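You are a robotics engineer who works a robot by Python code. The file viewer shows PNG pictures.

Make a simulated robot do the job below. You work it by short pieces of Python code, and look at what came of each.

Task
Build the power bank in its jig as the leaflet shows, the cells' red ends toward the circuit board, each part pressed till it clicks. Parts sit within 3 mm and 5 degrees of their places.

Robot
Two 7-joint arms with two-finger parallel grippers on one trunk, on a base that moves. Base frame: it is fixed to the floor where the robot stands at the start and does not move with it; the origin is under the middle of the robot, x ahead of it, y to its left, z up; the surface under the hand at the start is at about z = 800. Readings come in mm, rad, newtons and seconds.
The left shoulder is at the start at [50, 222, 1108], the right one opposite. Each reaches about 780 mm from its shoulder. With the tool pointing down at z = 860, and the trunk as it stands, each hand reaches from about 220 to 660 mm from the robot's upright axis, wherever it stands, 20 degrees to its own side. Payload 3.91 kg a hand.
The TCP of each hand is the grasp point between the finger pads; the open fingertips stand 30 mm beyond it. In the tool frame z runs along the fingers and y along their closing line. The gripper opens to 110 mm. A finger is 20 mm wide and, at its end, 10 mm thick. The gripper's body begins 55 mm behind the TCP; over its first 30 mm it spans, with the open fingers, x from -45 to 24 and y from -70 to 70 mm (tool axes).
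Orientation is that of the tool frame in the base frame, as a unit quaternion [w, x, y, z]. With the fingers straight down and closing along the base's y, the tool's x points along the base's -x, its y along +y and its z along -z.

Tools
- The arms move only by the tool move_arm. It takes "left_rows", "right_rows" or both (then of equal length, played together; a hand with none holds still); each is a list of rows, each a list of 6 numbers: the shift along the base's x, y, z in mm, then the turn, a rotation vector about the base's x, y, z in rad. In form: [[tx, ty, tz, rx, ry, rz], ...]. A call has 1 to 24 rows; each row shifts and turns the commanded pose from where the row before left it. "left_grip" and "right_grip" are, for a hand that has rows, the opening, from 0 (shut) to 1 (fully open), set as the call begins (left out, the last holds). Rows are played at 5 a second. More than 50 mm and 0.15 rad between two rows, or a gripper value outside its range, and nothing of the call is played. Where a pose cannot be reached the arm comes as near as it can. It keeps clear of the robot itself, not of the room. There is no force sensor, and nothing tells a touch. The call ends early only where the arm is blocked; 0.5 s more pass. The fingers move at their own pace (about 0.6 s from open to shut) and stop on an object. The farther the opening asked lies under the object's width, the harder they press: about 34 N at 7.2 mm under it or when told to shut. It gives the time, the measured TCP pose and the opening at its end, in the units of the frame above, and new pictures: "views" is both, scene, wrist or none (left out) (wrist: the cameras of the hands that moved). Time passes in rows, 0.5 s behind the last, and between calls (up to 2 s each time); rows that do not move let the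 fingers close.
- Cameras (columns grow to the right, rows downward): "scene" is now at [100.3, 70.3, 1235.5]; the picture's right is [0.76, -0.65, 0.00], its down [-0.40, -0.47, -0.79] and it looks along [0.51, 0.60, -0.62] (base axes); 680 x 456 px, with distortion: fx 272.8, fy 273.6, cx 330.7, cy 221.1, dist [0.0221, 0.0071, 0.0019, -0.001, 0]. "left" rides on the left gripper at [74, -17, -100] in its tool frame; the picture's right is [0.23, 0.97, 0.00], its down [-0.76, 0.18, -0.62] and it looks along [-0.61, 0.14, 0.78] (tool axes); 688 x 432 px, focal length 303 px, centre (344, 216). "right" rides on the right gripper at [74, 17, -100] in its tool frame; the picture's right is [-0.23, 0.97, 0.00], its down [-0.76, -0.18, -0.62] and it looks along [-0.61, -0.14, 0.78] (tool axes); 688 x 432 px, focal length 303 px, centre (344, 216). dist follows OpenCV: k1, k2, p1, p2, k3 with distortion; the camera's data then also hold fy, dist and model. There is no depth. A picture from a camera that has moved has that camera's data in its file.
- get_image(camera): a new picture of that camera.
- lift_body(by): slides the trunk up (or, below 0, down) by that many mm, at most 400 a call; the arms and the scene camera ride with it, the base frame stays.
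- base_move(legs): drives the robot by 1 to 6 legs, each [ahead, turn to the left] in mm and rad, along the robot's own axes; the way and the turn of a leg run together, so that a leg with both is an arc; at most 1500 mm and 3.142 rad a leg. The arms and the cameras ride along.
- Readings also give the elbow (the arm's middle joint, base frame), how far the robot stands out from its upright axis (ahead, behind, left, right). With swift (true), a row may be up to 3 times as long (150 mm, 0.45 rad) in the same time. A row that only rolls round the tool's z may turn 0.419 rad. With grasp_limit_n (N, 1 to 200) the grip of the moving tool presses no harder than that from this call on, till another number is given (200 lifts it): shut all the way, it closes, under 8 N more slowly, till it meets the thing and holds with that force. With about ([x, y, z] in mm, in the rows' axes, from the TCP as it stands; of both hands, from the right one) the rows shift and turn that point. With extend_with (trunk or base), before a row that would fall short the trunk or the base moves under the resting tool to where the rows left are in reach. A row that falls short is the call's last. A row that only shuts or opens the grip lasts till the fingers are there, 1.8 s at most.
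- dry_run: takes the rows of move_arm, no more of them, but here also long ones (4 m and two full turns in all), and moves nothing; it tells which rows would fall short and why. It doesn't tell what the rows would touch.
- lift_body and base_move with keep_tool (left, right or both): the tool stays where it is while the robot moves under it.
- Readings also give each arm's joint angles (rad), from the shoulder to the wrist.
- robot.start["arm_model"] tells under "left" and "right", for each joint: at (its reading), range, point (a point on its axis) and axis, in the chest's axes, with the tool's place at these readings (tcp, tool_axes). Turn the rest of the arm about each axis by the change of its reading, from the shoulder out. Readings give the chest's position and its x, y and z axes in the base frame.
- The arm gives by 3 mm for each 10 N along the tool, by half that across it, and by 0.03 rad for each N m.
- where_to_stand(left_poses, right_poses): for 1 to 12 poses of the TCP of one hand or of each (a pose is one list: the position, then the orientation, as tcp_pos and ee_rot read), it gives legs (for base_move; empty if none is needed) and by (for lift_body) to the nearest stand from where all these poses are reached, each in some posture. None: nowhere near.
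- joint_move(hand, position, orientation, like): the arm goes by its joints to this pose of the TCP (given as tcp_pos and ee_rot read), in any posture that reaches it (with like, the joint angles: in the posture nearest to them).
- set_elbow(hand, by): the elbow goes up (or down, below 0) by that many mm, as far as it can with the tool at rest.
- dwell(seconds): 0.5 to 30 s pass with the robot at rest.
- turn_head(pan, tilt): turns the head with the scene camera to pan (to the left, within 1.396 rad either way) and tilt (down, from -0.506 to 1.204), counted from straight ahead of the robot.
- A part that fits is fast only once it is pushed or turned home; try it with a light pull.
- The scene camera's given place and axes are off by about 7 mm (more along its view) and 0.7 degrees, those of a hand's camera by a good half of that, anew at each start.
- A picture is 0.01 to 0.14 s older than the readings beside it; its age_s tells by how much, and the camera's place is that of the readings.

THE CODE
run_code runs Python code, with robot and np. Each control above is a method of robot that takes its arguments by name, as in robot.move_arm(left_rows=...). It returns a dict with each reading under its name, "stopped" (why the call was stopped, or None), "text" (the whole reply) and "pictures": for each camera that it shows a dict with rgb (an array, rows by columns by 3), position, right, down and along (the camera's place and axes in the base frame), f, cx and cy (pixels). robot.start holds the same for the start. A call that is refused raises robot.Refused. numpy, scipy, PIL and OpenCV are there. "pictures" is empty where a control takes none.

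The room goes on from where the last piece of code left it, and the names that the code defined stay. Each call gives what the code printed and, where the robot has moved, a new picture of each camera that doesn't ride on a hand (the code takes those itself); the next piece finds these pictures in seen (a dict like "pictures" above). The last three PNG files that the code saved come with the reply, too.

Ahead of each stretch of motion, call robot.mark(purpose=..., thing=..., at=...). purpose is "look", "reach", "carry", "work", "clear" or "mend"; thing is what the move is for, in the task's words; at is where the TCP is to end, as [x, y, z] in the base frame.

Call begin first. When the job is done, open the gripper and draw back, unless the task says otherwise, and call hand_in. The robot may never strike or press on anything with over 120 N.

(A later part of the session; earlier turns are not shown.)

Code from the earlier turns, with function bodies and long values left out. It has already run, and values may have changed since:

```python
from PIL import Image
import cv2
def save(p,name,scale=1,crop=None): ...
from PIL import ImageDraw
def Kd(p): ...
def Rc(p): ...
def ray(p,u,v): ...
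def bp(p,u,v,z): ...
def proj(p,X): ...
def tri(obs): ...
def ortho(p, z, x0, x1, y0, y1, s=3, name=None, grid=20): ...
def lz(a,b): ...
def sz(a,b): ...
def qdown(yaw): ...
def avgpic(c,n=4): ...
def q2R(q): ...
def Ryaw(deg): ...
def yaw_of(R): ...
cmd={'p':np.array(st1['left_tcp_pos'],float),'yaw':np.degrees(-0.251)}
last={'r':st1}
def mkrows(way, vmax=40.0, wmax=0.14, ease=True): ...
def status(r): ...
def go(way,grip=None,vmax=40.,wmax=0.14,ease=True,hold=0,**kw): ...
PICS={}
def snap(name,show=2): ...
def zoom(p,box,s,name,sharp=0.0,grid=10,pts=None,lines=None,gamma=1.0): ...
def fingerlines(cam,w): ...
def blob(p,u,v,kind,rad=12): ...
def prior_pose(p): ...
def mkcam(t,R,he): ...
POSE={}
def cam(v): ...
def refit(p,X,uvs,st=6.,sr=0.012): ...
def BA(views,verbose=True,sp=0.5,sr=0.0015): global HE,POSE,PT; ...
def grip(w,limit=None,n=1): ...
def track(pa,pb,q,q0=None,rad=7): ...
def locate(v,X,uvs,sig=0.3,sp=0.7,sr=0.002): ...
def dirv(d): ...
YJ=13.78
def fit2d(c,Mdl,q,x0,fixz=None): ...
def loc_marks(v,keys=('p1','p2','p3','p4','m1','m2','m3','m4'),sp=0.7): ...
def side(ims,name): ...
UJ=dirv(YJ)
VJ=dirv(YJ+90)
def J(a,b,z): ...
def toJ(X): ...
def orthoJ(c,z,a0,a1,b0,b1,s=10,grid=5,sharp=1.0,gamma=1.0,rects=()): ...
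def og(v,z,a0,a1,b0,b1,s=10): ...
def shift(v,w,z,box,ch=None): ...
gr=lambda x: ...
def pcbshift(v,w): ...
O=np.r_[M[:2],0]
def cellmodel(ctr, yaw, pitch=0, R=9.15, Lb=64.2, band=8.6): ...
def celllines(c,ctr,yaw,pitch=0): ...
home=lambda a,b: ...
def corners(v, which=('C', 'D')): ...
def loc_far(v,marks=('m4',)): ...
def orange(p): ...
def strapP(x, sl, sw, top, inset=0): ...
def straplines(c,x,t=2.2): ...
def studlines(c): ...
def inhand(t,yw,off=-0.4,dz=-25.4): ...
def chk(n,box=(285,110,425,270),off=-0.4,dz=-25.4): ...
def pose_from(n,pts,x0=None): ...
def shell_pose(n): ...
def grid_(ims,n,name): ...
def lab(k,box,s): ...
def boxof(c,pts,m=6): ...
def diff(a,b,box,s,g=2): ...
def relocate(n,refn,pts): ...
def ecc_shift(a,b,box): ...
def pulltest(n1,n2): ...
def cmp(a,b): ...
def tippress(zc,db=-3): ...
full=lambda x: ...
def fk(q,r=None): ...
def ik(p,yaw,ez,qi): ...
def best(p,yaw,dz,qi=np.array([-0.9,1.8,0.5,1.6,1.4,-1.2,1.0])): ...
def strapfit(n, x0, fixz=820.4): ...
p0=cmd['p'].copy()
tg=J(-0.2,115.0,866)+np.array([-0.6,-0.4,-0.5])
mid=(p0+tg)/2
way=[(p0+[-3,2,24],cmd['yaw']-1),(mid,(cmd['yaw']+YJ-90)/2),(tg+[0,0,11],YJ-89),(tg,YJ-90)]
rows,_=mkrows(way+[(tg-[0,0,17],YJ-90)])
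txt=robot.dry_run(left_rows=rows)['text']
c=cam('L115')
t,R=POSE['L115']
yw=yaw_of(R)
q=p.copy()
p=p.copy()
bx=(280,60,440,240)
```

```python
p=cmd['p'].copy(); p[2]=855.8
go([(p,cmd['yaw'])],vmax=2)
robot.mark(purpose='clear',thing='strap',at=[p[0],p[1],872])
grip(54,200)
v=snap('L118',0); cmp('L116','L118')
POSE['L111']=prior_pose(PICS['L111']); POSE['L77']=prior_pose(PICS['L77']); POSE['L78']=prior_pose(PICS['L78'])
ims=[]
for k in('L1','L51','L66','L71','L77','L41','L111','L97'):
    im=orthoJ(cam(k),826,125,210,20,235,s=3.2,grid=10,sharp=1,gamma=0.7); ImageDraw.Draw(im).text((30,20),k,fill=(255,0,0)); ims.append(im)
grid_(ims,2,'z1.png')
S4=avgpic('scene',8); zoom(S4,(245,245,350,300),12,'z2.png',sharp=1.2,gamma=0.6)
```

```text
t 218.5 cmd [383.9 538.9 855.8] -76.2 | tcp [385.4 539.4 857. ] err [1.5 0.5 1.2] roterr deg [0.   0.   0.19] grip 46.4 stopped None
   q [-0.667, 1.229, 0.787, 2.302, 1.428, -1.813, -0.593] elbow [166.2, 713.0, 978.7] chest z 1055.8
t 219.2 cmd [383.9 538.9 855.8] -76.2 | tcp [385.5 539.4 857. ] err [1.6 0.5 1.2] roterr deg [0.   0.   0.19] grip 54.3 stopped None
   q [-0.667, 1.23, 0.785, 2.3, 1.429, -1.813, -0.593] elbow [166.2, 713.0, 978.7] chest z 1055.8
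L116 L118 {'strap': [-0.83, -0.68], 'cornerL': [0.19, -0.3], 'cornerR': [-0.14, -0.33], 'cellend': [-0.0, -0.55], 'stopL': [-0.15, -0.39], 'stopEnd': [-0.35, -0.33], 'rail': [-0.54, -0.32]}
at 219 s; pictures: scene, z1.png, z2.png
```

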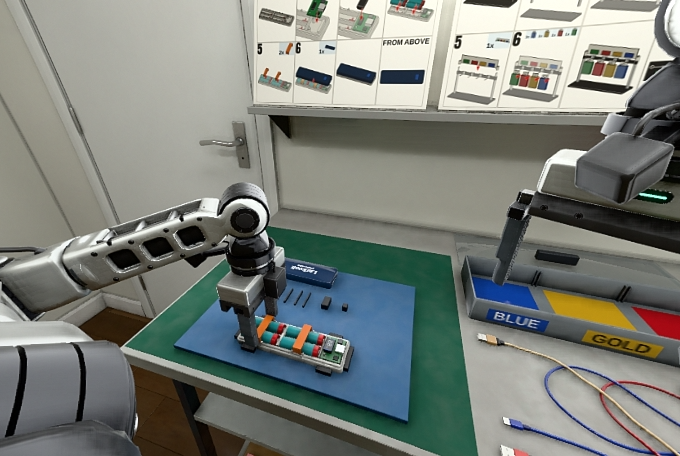

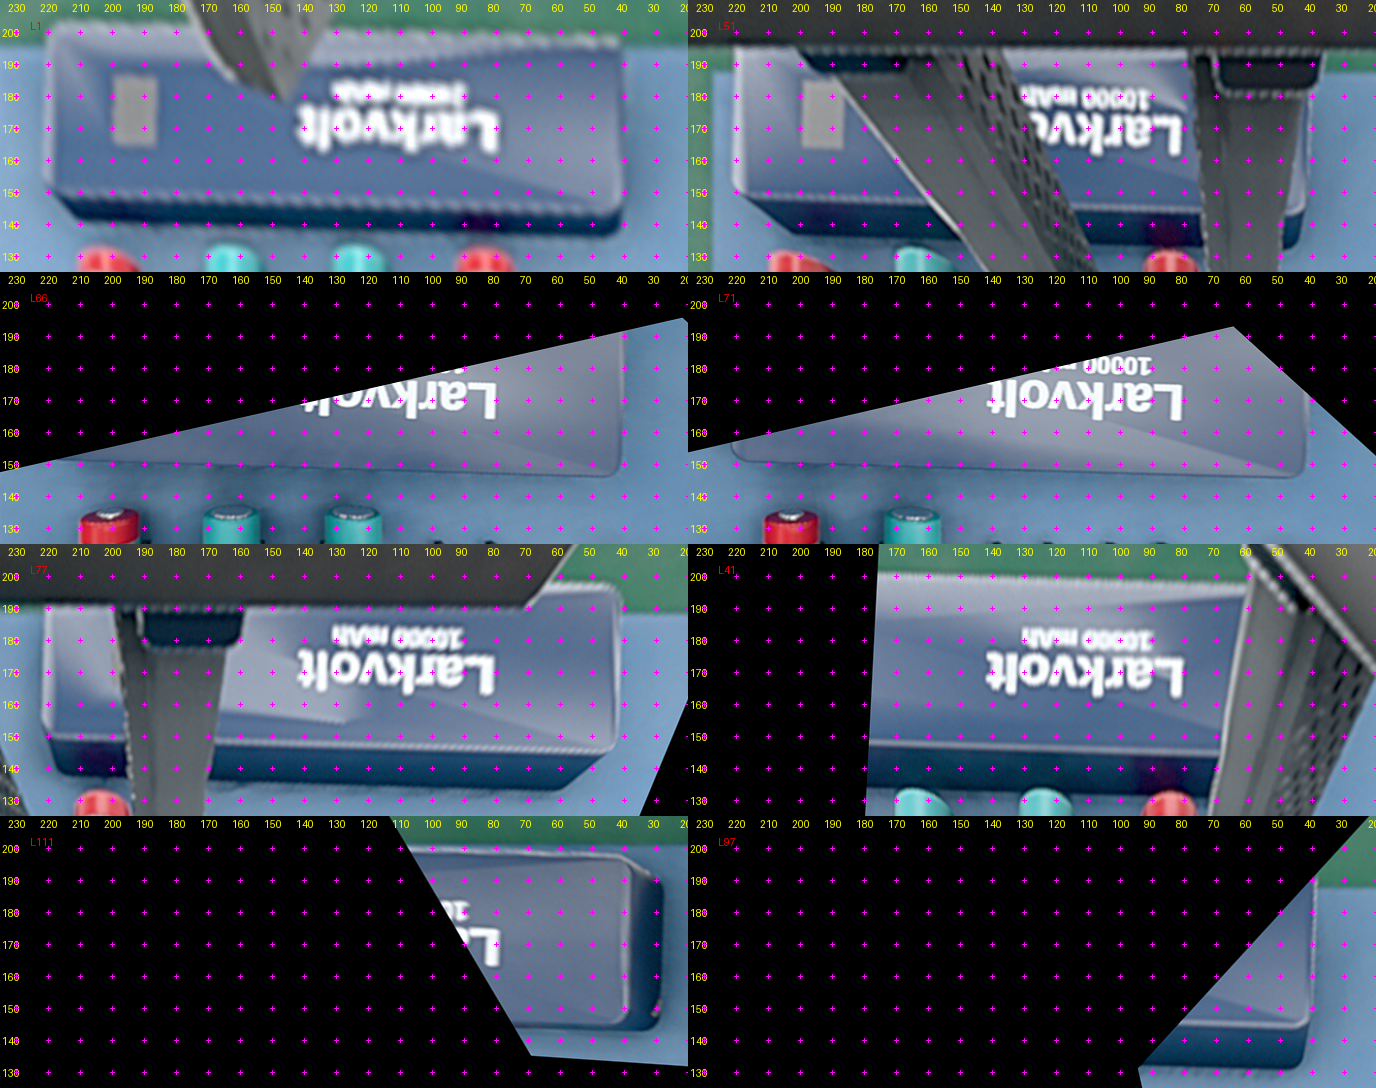

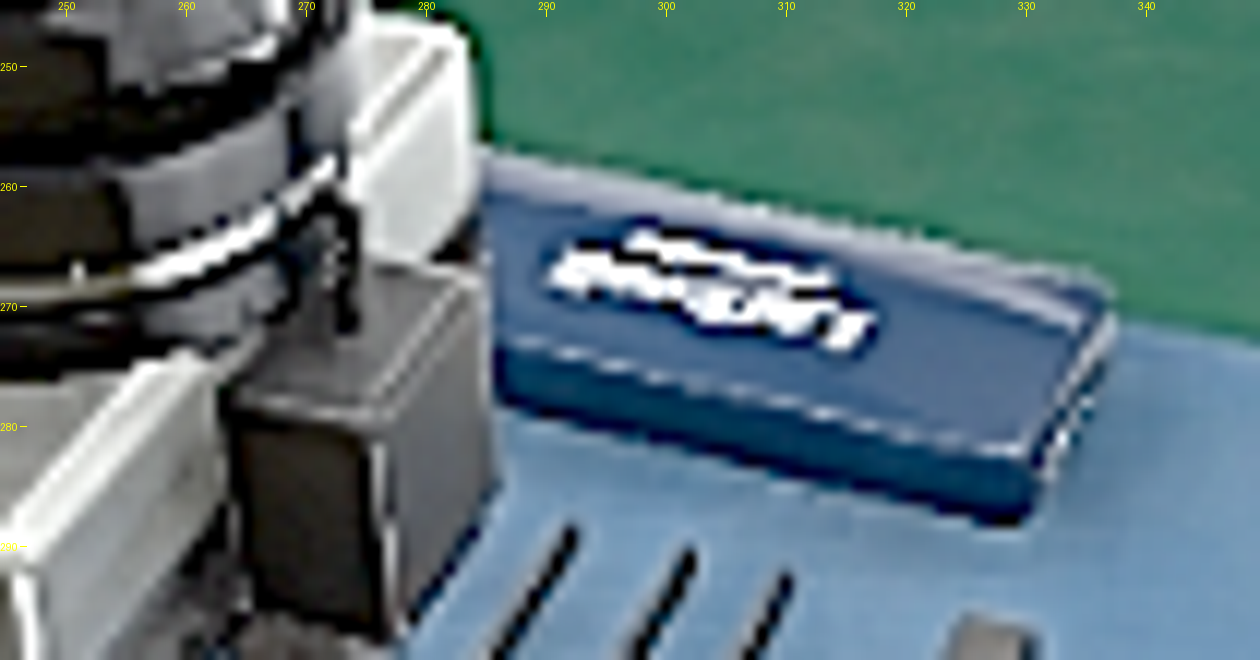

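```python
def orthoF(c,ctr,ang,z,a0,a1,b0,b1,s=8,grid=5,sharp=1.0,gamma=1.0):
    # frame with +b along ang, +a along ang-90
    V=dirv(ang);U=dirv(ang-90)
    A=a1-(np.arange(int((a1-a0)*s))+.5)/s; B=b1-(np.arange(int((b1-b0)*s))+.5)/s
    Bm,Am=np.meshgrid(B,A)
    X=np.array([ctr[0],ctr[1],z])+Am.reshape(-1,1)*U+Bm.reshape(-1,1)*V
    q=proj(c,X).astype(np.float32); a=c['rgb'].astype(np.float32)
    if sharp: a=a+sharp*(a-cv2.GaussianBlur(a,(0,0),1.3))
    a=(255*(np.clip(a,0,255)/255)**gamma).astype(np.uint8)
    im=Image.fromarray(cv2.remap(a,q[:,0].reshape(Am.shape),q[:,1].reshape(Am.shape),cv2.INTER_CUBIC))
    if grid:
        d=ImageDraw.Draw(im)
        for x in np.arange(np.ceil(a0/grid)*grid,a1,grid):
            d.text((2,(a1-x)*s-5),'%d'%x,fill=(255,255,0))
            for y in np.arange(np.ceil(b0/grid)*grid,b1,grid):
                u,v=(b1-y)*s,(a1-x)*s; d.line([u-1,v,u+1,v],fill=(255,0,255));d.line([u,v-1,u,v+1],fill=(255,0,255))
        for y in np.arange(np.ceil(b0/grid)*grid,b1,grid): d.text(((b1-y)*s-8,2),'%d'%y,fill=(255,255,0))
    return im
LC=J(174.5,131,826); LA=102.2
ims=[]
for k in('L71','L77','L51'):
    im=orthoF(cam(k),LC,LA,825.7,-33,30,-98,98,s=7,gamma=0.7); ImageDraw.Draw(im).text((30,20),k+str(toJ(cam(k)['position']).round(0)),fill=(255,0,0)); ims.append(im)
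grid_(ims,1,'z1.png')
```

```text
at 219 s; pictures: z1.png
```

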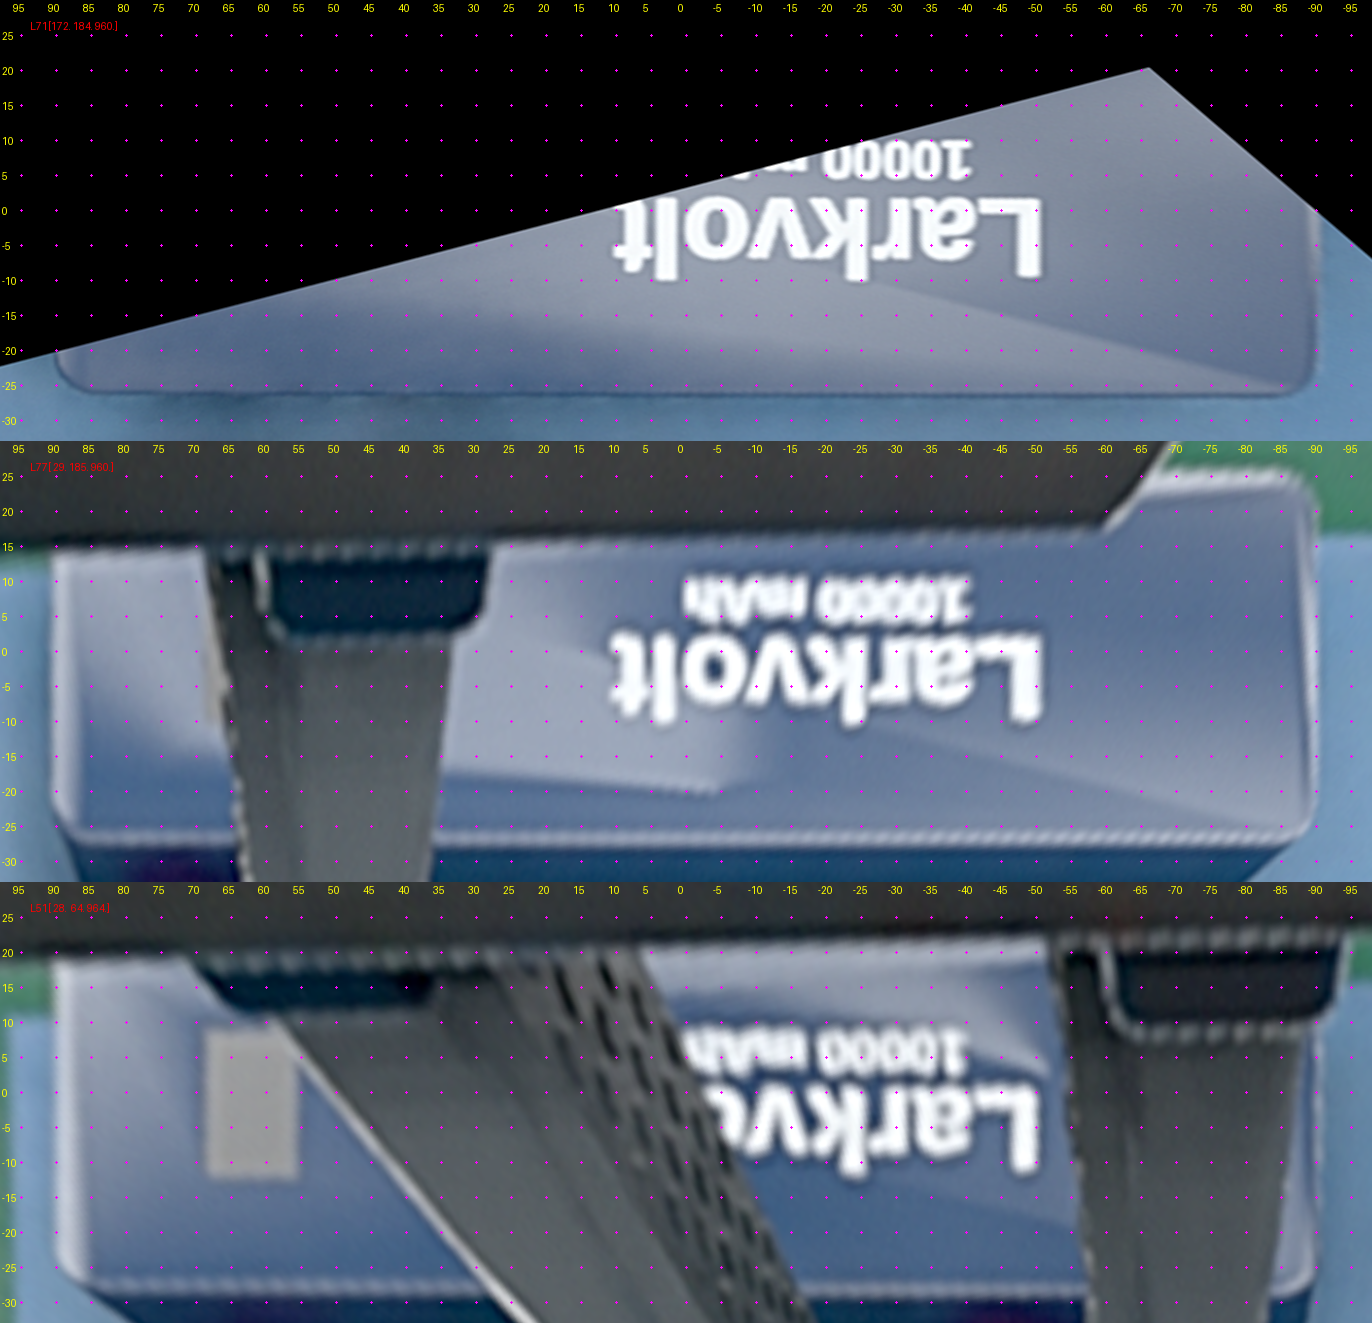

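```python
loc_far('L118',marks=())
ims=[]
for k,(b0,b1),(a0,a1) in(('L118',(125,165),(-36,36)),('L86',(-45,-5),(-36,36)),('L3',(-45,-5),(-36,36)),('L39',(-45,-5),(-36,36))):
    im=orthoF(cam(k),O,YJ+90,820.7,a0,a1,b0,b1,s=9,gamma=1.6,sharp=1.5,grid=5); ImageDraw.Draw(im).text((30,20),k+str(toJ(cam(k)['position']).round(0)),fill=(255,0,0)); ims.append(im)
side(ims,'z1.png')
import matplotlib; matplotlib.use('Agg')
```

```text
21.49 145.5 -19.97 145.6
L118 tcp [385.06 539.24 856.47] -cmd [1.16 0.33 0.67] roterr [0.02 0.   0.21] shift [-0.74  0.12 -0.18] rms 0.07
[[0.0, -0.1], [-0.0, 0.1]] [-7.0000e-02  1.1440e+02  8.5647e+02]
Traceback (most recent call last):
  File "code138", line 6, in <module>
    import matplotlib; matplotlib.use('Agg')
    ^^^^^^^^^^^^^^^^^
ModuleNotFoundError: No module named 'matplotlib'
at 219 s; pictures: z1.png
```

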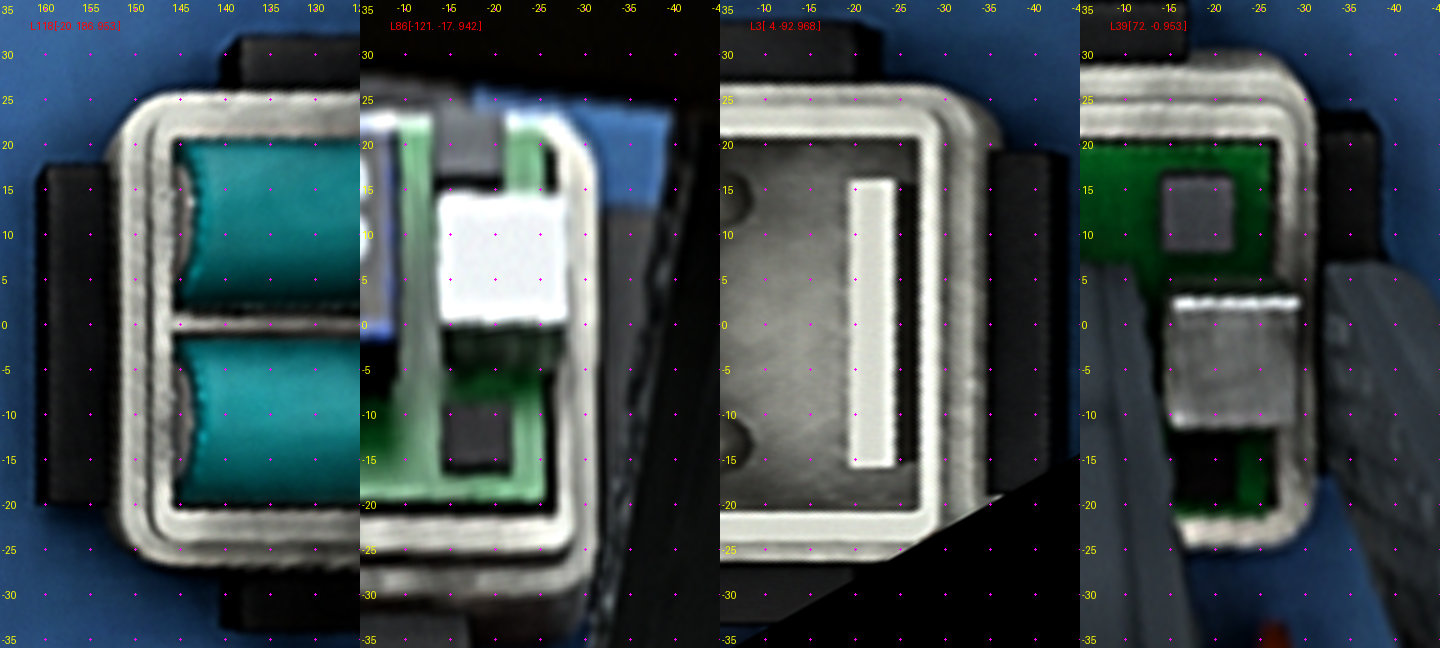

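```python
p0=cmd['p'].copy()
hv=np.array([LC[0]-0.8,LC[1]-0.6,866.]); yw=LA-180
go([(np.r_[p0[:2],869],cmd['yaw'])],vmax=10)
robot.mark(purpose='reach',thing='lid',at=[hv[0],hv[1],846])
mid=(p0+hv)/2; mid[2]=882
go([(mid,(cmd['yaw']+yw)/2),(hv+[0,0,6],yw),(hv,yw)],grip=68)
v=snap('L119',2); POSE['L119']=prior_pose(v); t,R=POSE['L119']; print(t,toJ(t),yaw_of(R))
orthoF(cam('L119'),LC,LA,825.7,-36,36,-98,98,s=7,gamma=0.7).save('z1.png')
```

```text
t 220.0 cmd [383.9 538.9 869. ] -76.2 | tcp [385.7 540.3 869.2] err [1.8 1.4 0.2] roterr deg [0.   0.   0.19] grip 54.3 stopped None
   q [-0.646, 1.241, 0.815, 2.302, 1.466, -1.85, -0.585] elbow [169.0, 713.1, 980.8] chest z 1055.8
t 221.5 cmd [549.9 596.3 866. ] -77.8 | tcp [552.6 596.4 865.9] err [ 2.7  0.1 -0.1] roterr deg [0.23 0.11 0.3 ] grip 68.1 stopped None
   q [-0.789, 1.862, 0.585, 1.524, 1.787, -1.361, -0.986] elbow [281.7, 676.4, 1109.1] chest z 1055.8
[552.18190671 596.56122576 865.69475794] [175.89 130.26 865.69] -77.52674748599534
at 222 s; pictures: scene, L119.png, z1.png
```

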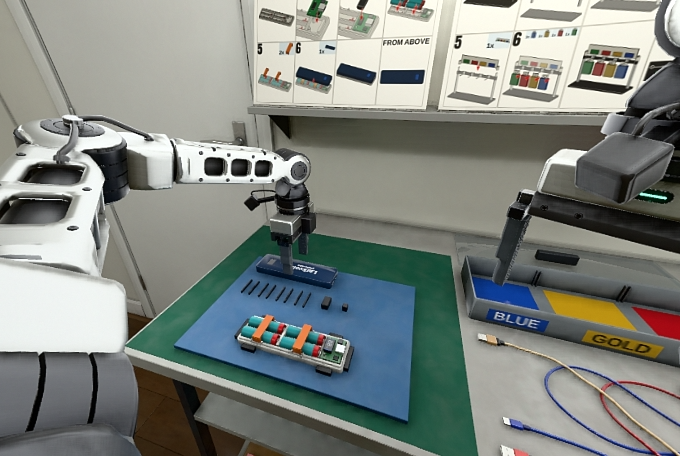

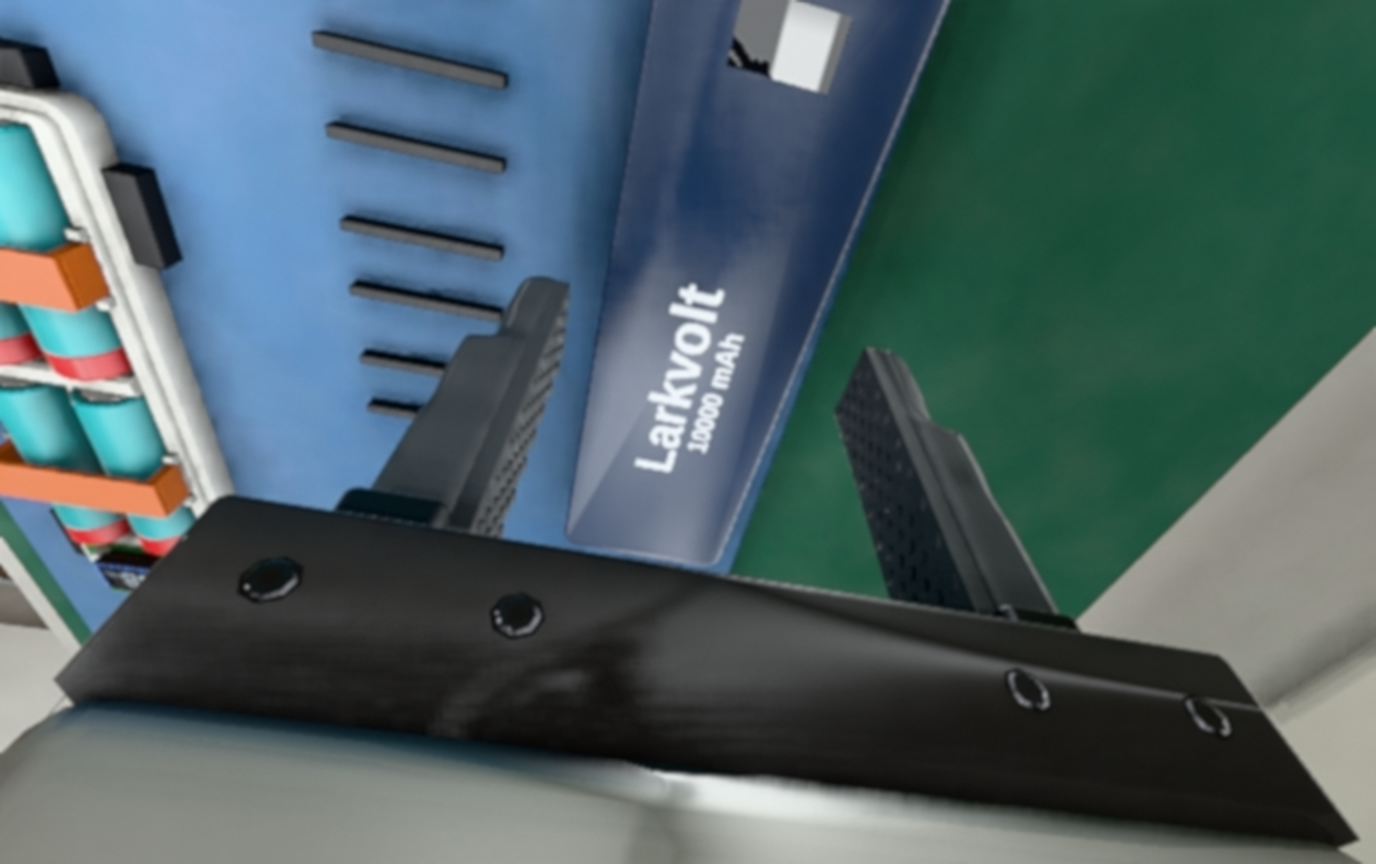

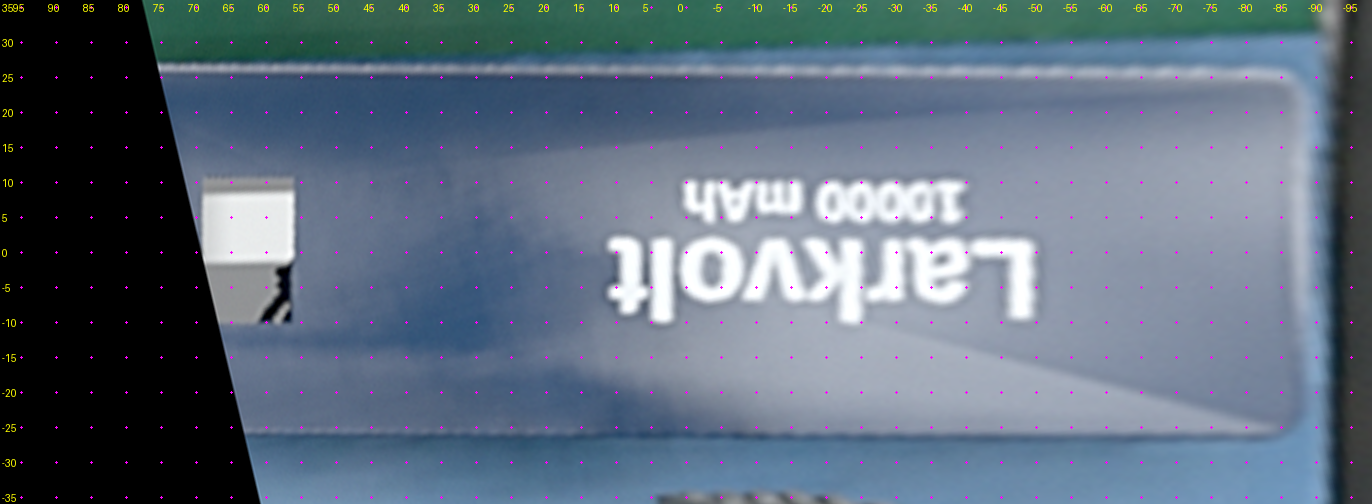

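```python
p=cmd['p']-1.0*UJ+1.2*VJ; p[2]=845.8
go([(p,cmd['yaw']-0.3)],vmax=10,grip=61)
r=grip(0,30)
v=snap('L120',0); POSE['L120']=prior_pose(v); t,R=POSE['L120']; print(t,toJ(t),yaw_of(R))
ims=[orthoF(cam('L120'),t,yaw_of(R)+180,z,-36,36,-98,98,s=7,gamma=0.7) for z in(825.7,824.7)]
grid_(ims,1,'z1.png')
```

```text
t 222.7 cmd [548.6 597.3 845.8] -78.1 | tcp [550.1 597.8 845.3] err [ 1.5  0.5 -0.5] roterr deg [0.16 0.02 0.12] grip 61.4 stopped None
   q [-0.831, 1.861, 0.569, 1.529, 1.78, -1.304, -0.993] elbow [285.5, 680.1, 1106.7] chest z 1055.8
t 223.3 cmd [548.6 597.3 845.8] -78.1 | tcp [550.1 597.9 845.3] err [ 1.5  0.6 -0.5] roterr deg [0.16 0.02 0.12] grip 53.2 stopped None
   q [-0.831, 1.861, 0.569, 1.529, 1.782, -1.304, -0.993] elbow [285.5, 680.1, 1106.7] chest z 1055.8
[550.65818994 597.68799529 845.4055474 ] [174.68 131.72 845.41] -77.96435355553203
at 223 s; pictures: scene, z1.png
```

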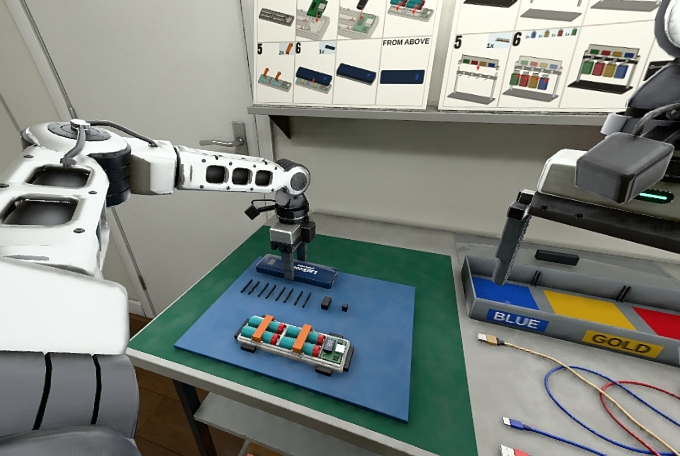

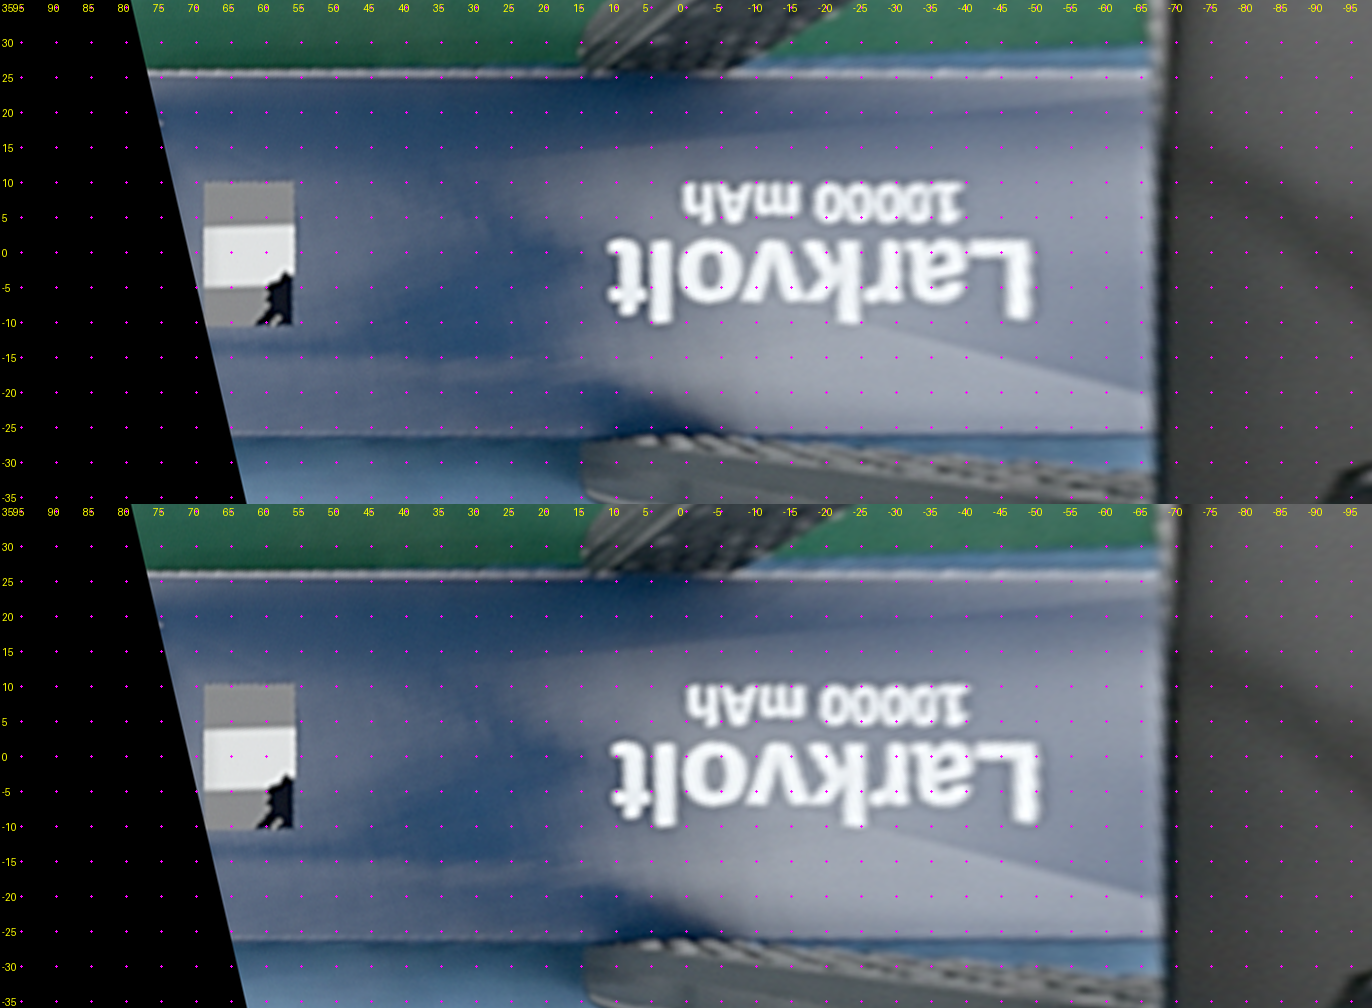

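```python
assert 51.5<last['r']['left_grip_width']<55
p0=cmd['p'].copy(); y0=cmd['yaw']; YL=YJ+90
tg=J(40,59.6,880)+np.array([-1.0,-0.4,0])
mid=(p0+tg)/2; mid[2]=890
way=[(p0+[0,0,22],y0+1.5),(mid,(y0+YL)/2),(tg,YL)]
fin=[(J(0,59.6,876),YL),(J(0,59.6,846),YL)]
rows,_=mkrows(way); print(len(rows))
rr=[list(np.r_[a-b,0,0,np.radians(ya-yb)]) for (b,yb),(a,ya) in zip([(p0,y0)]+way+fin,way+fin)]
txt=robot.dry_run(left_rows=rr)['text']; print(txt[:400]); assert 'every row' in txt
robot.mark(purpose='carry',thing='lid',at=J(0,59.6,854).tolist())
go(way,wmax=0.145)
v=snap('L121',2)
```

```text
27
every row is in reach
t 229.6 cmd [436.  495.2 880. ] 103.8 | tcp [437.1 493.7 879.7] err [ 1.1 -1.5 -0.3] roterr deg [-0.   -0.    0.19] grip 53.2 stopped None
   q [-0.543, 1.651, 0.559, 2.162, 1.634, -1.543, 2.695] elbow [240.5, 705.7, 1077.5] chest z 1056.8
at 230 s; pictures: scene, L121.png
```

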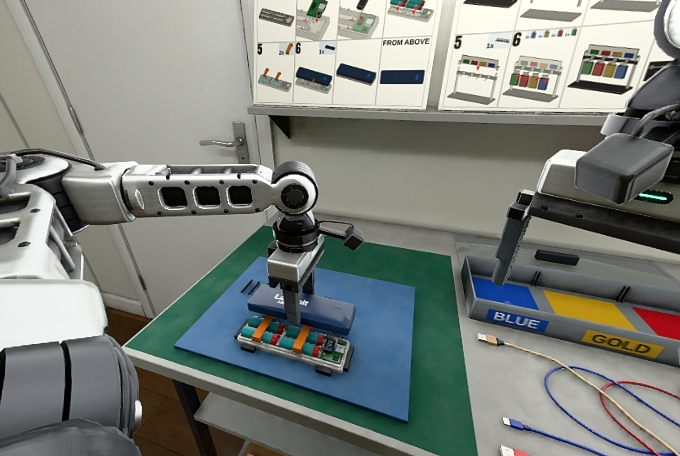

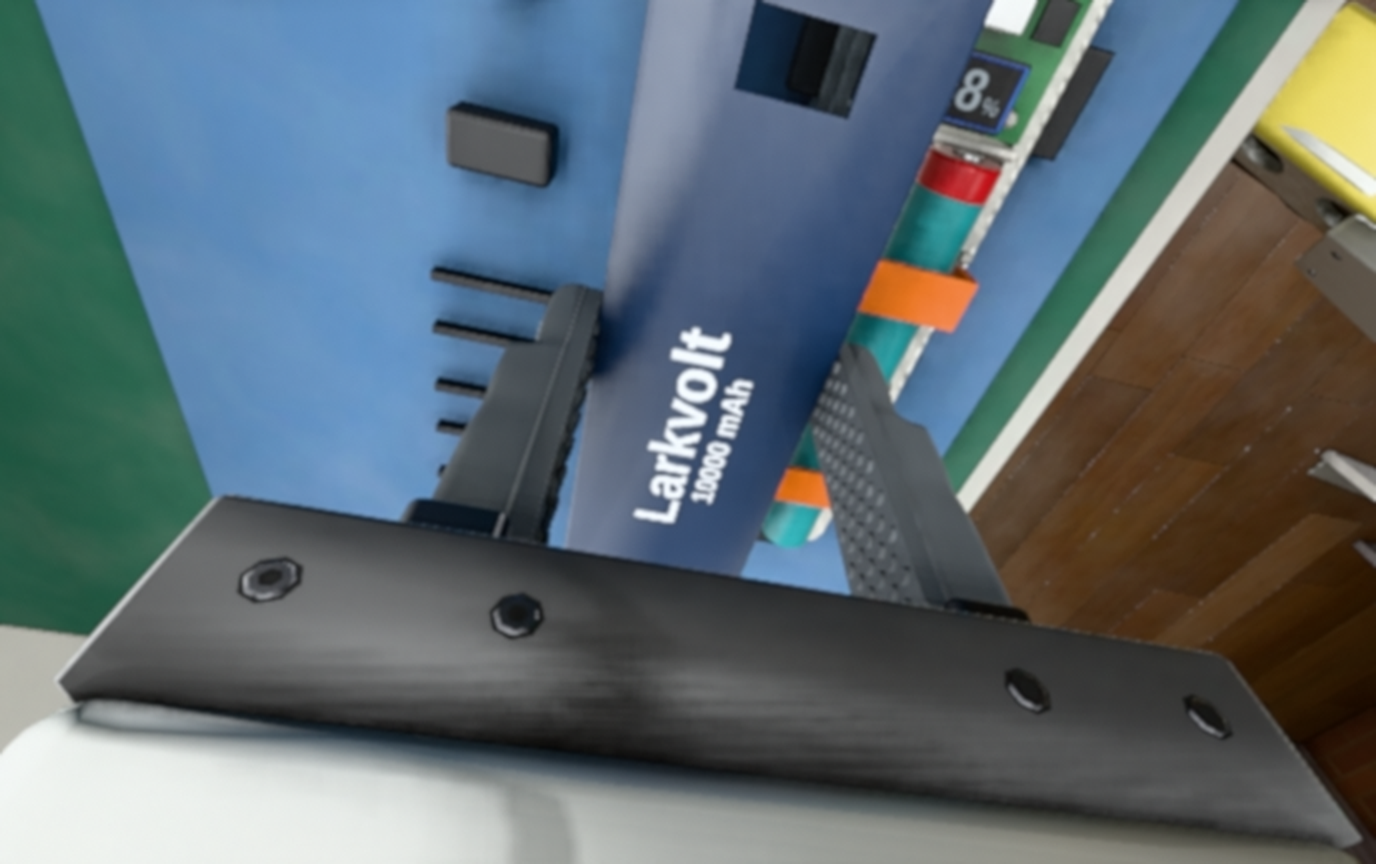

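```python
POSE['L121']=prior_pose(PICS['L121']); c=cam('L121'); t,R=POSE['L121']; print(toJ(t),yaw_of(R), np.degrees((R*Ryaw(YL).inv()).as_rotvec()))
print('in hand',ecc_shift('L120','L121',(315,160,380,255)))
def shelllines(c):
    Ls=studlines(c)+straplines(c,np.r_[J(0,41.1,832),YJ,47,14,11.2])+straplines(c,np.r_[J(0,113.1,832),YJ,47,14,11.2])
    Ls.append((proj(c,[J(-24,-29,820.7),J(-24,148,820.7)]),(0,255,255)))
    Ls.append((proj(c,[J(-10.8,-9.6,830.8),J(10.8,-9.6,830.8),J(10.8,3.6,830.8),J(-10.8,3.6,830.8),J(-10.8,-9.6,830.8)]),(0,255,255)))
    return Ls
zoom(c,(420,0,570,180),5.5,'z1.png',sharp=1,lines=shelllines(c),pts=proj(c,[PT['pin1']]))
zoom(c,(370,170,470,290),7,'z2.png',sharp=1,lines=shelllines(c))
side([orthoF(cam(k),O,YJ+90,z,-36,5,-32,60,s=7,gamma=1.0,sharp=1.2) for k,z in(('L121',820.7),('L94',820.7))],'z3.png')
```

```text
[ 39.99  58.23 880.5 ] 103.83178332163455 [-0.00491312 -0.06426289  0.05179406]
in hand [ 0.0067749  -0.08680725]
at 230 s; pictures: z1.png, z2.png, z3.png
```

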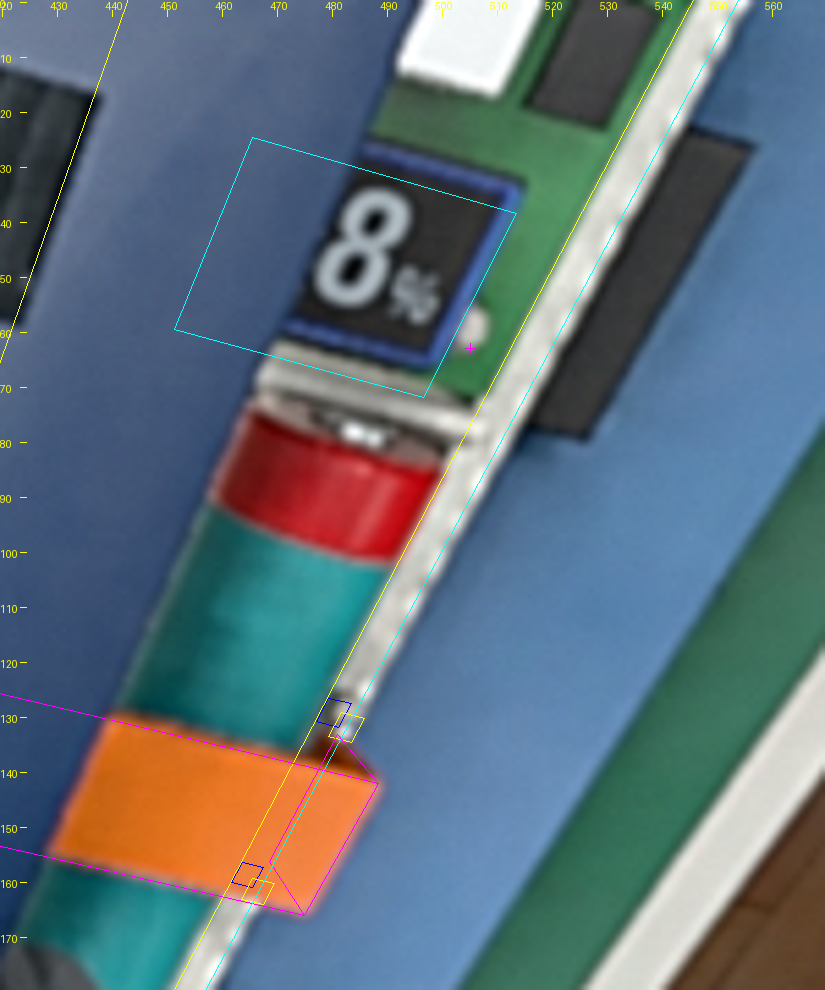

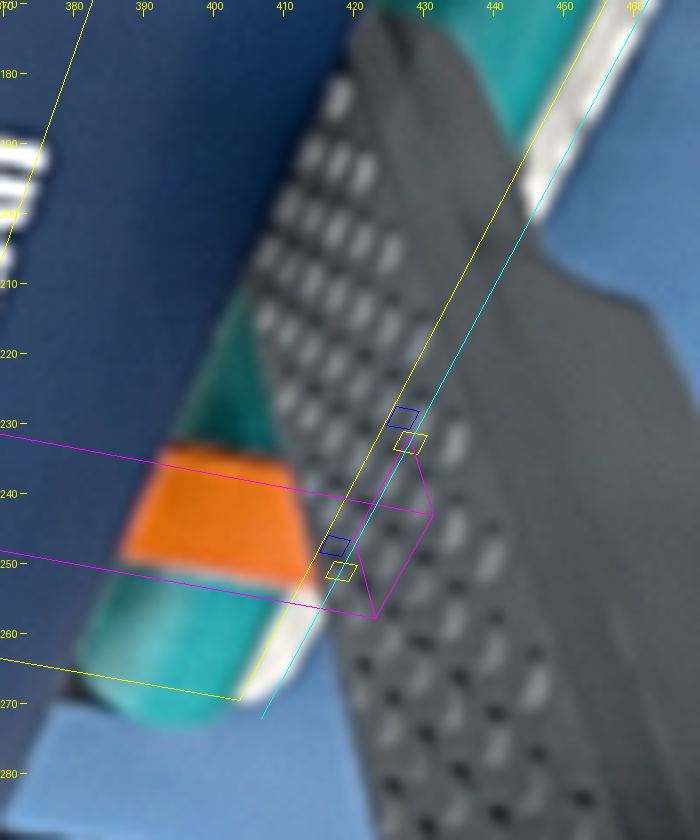

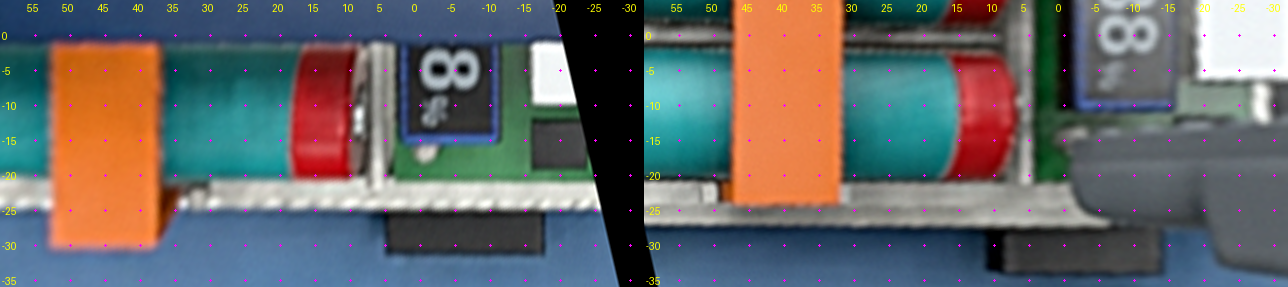

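```python
POSE['L110']=prior_pose(PICS['L110'])
side([zoom(PICS['L97'],(288,15,400,165),6,None,sharp=1.2),zoom(PICS['L110'],(280,25,400,200),5.2,None,sharp=1.2)],'z1.png')
side([zoom(PICS['L121'],(455,5,565,175),5.6,None,sharp=1.2),zoom(PICS['L94'],(283,25,400,195),5.6,None,sharp=1.2)],'z2.png')
side([zoom(PICS['L121'],(205,40,295,180),5,None,sharp=1.2,gamma=.7),zoom(PICS['L97'],(495,8,625,135),6,None,sharp=1.2,gamma=.7)],'z3.png')
```

```text
at 230 s; pictures: z1.png, z2.png, z3.png
```

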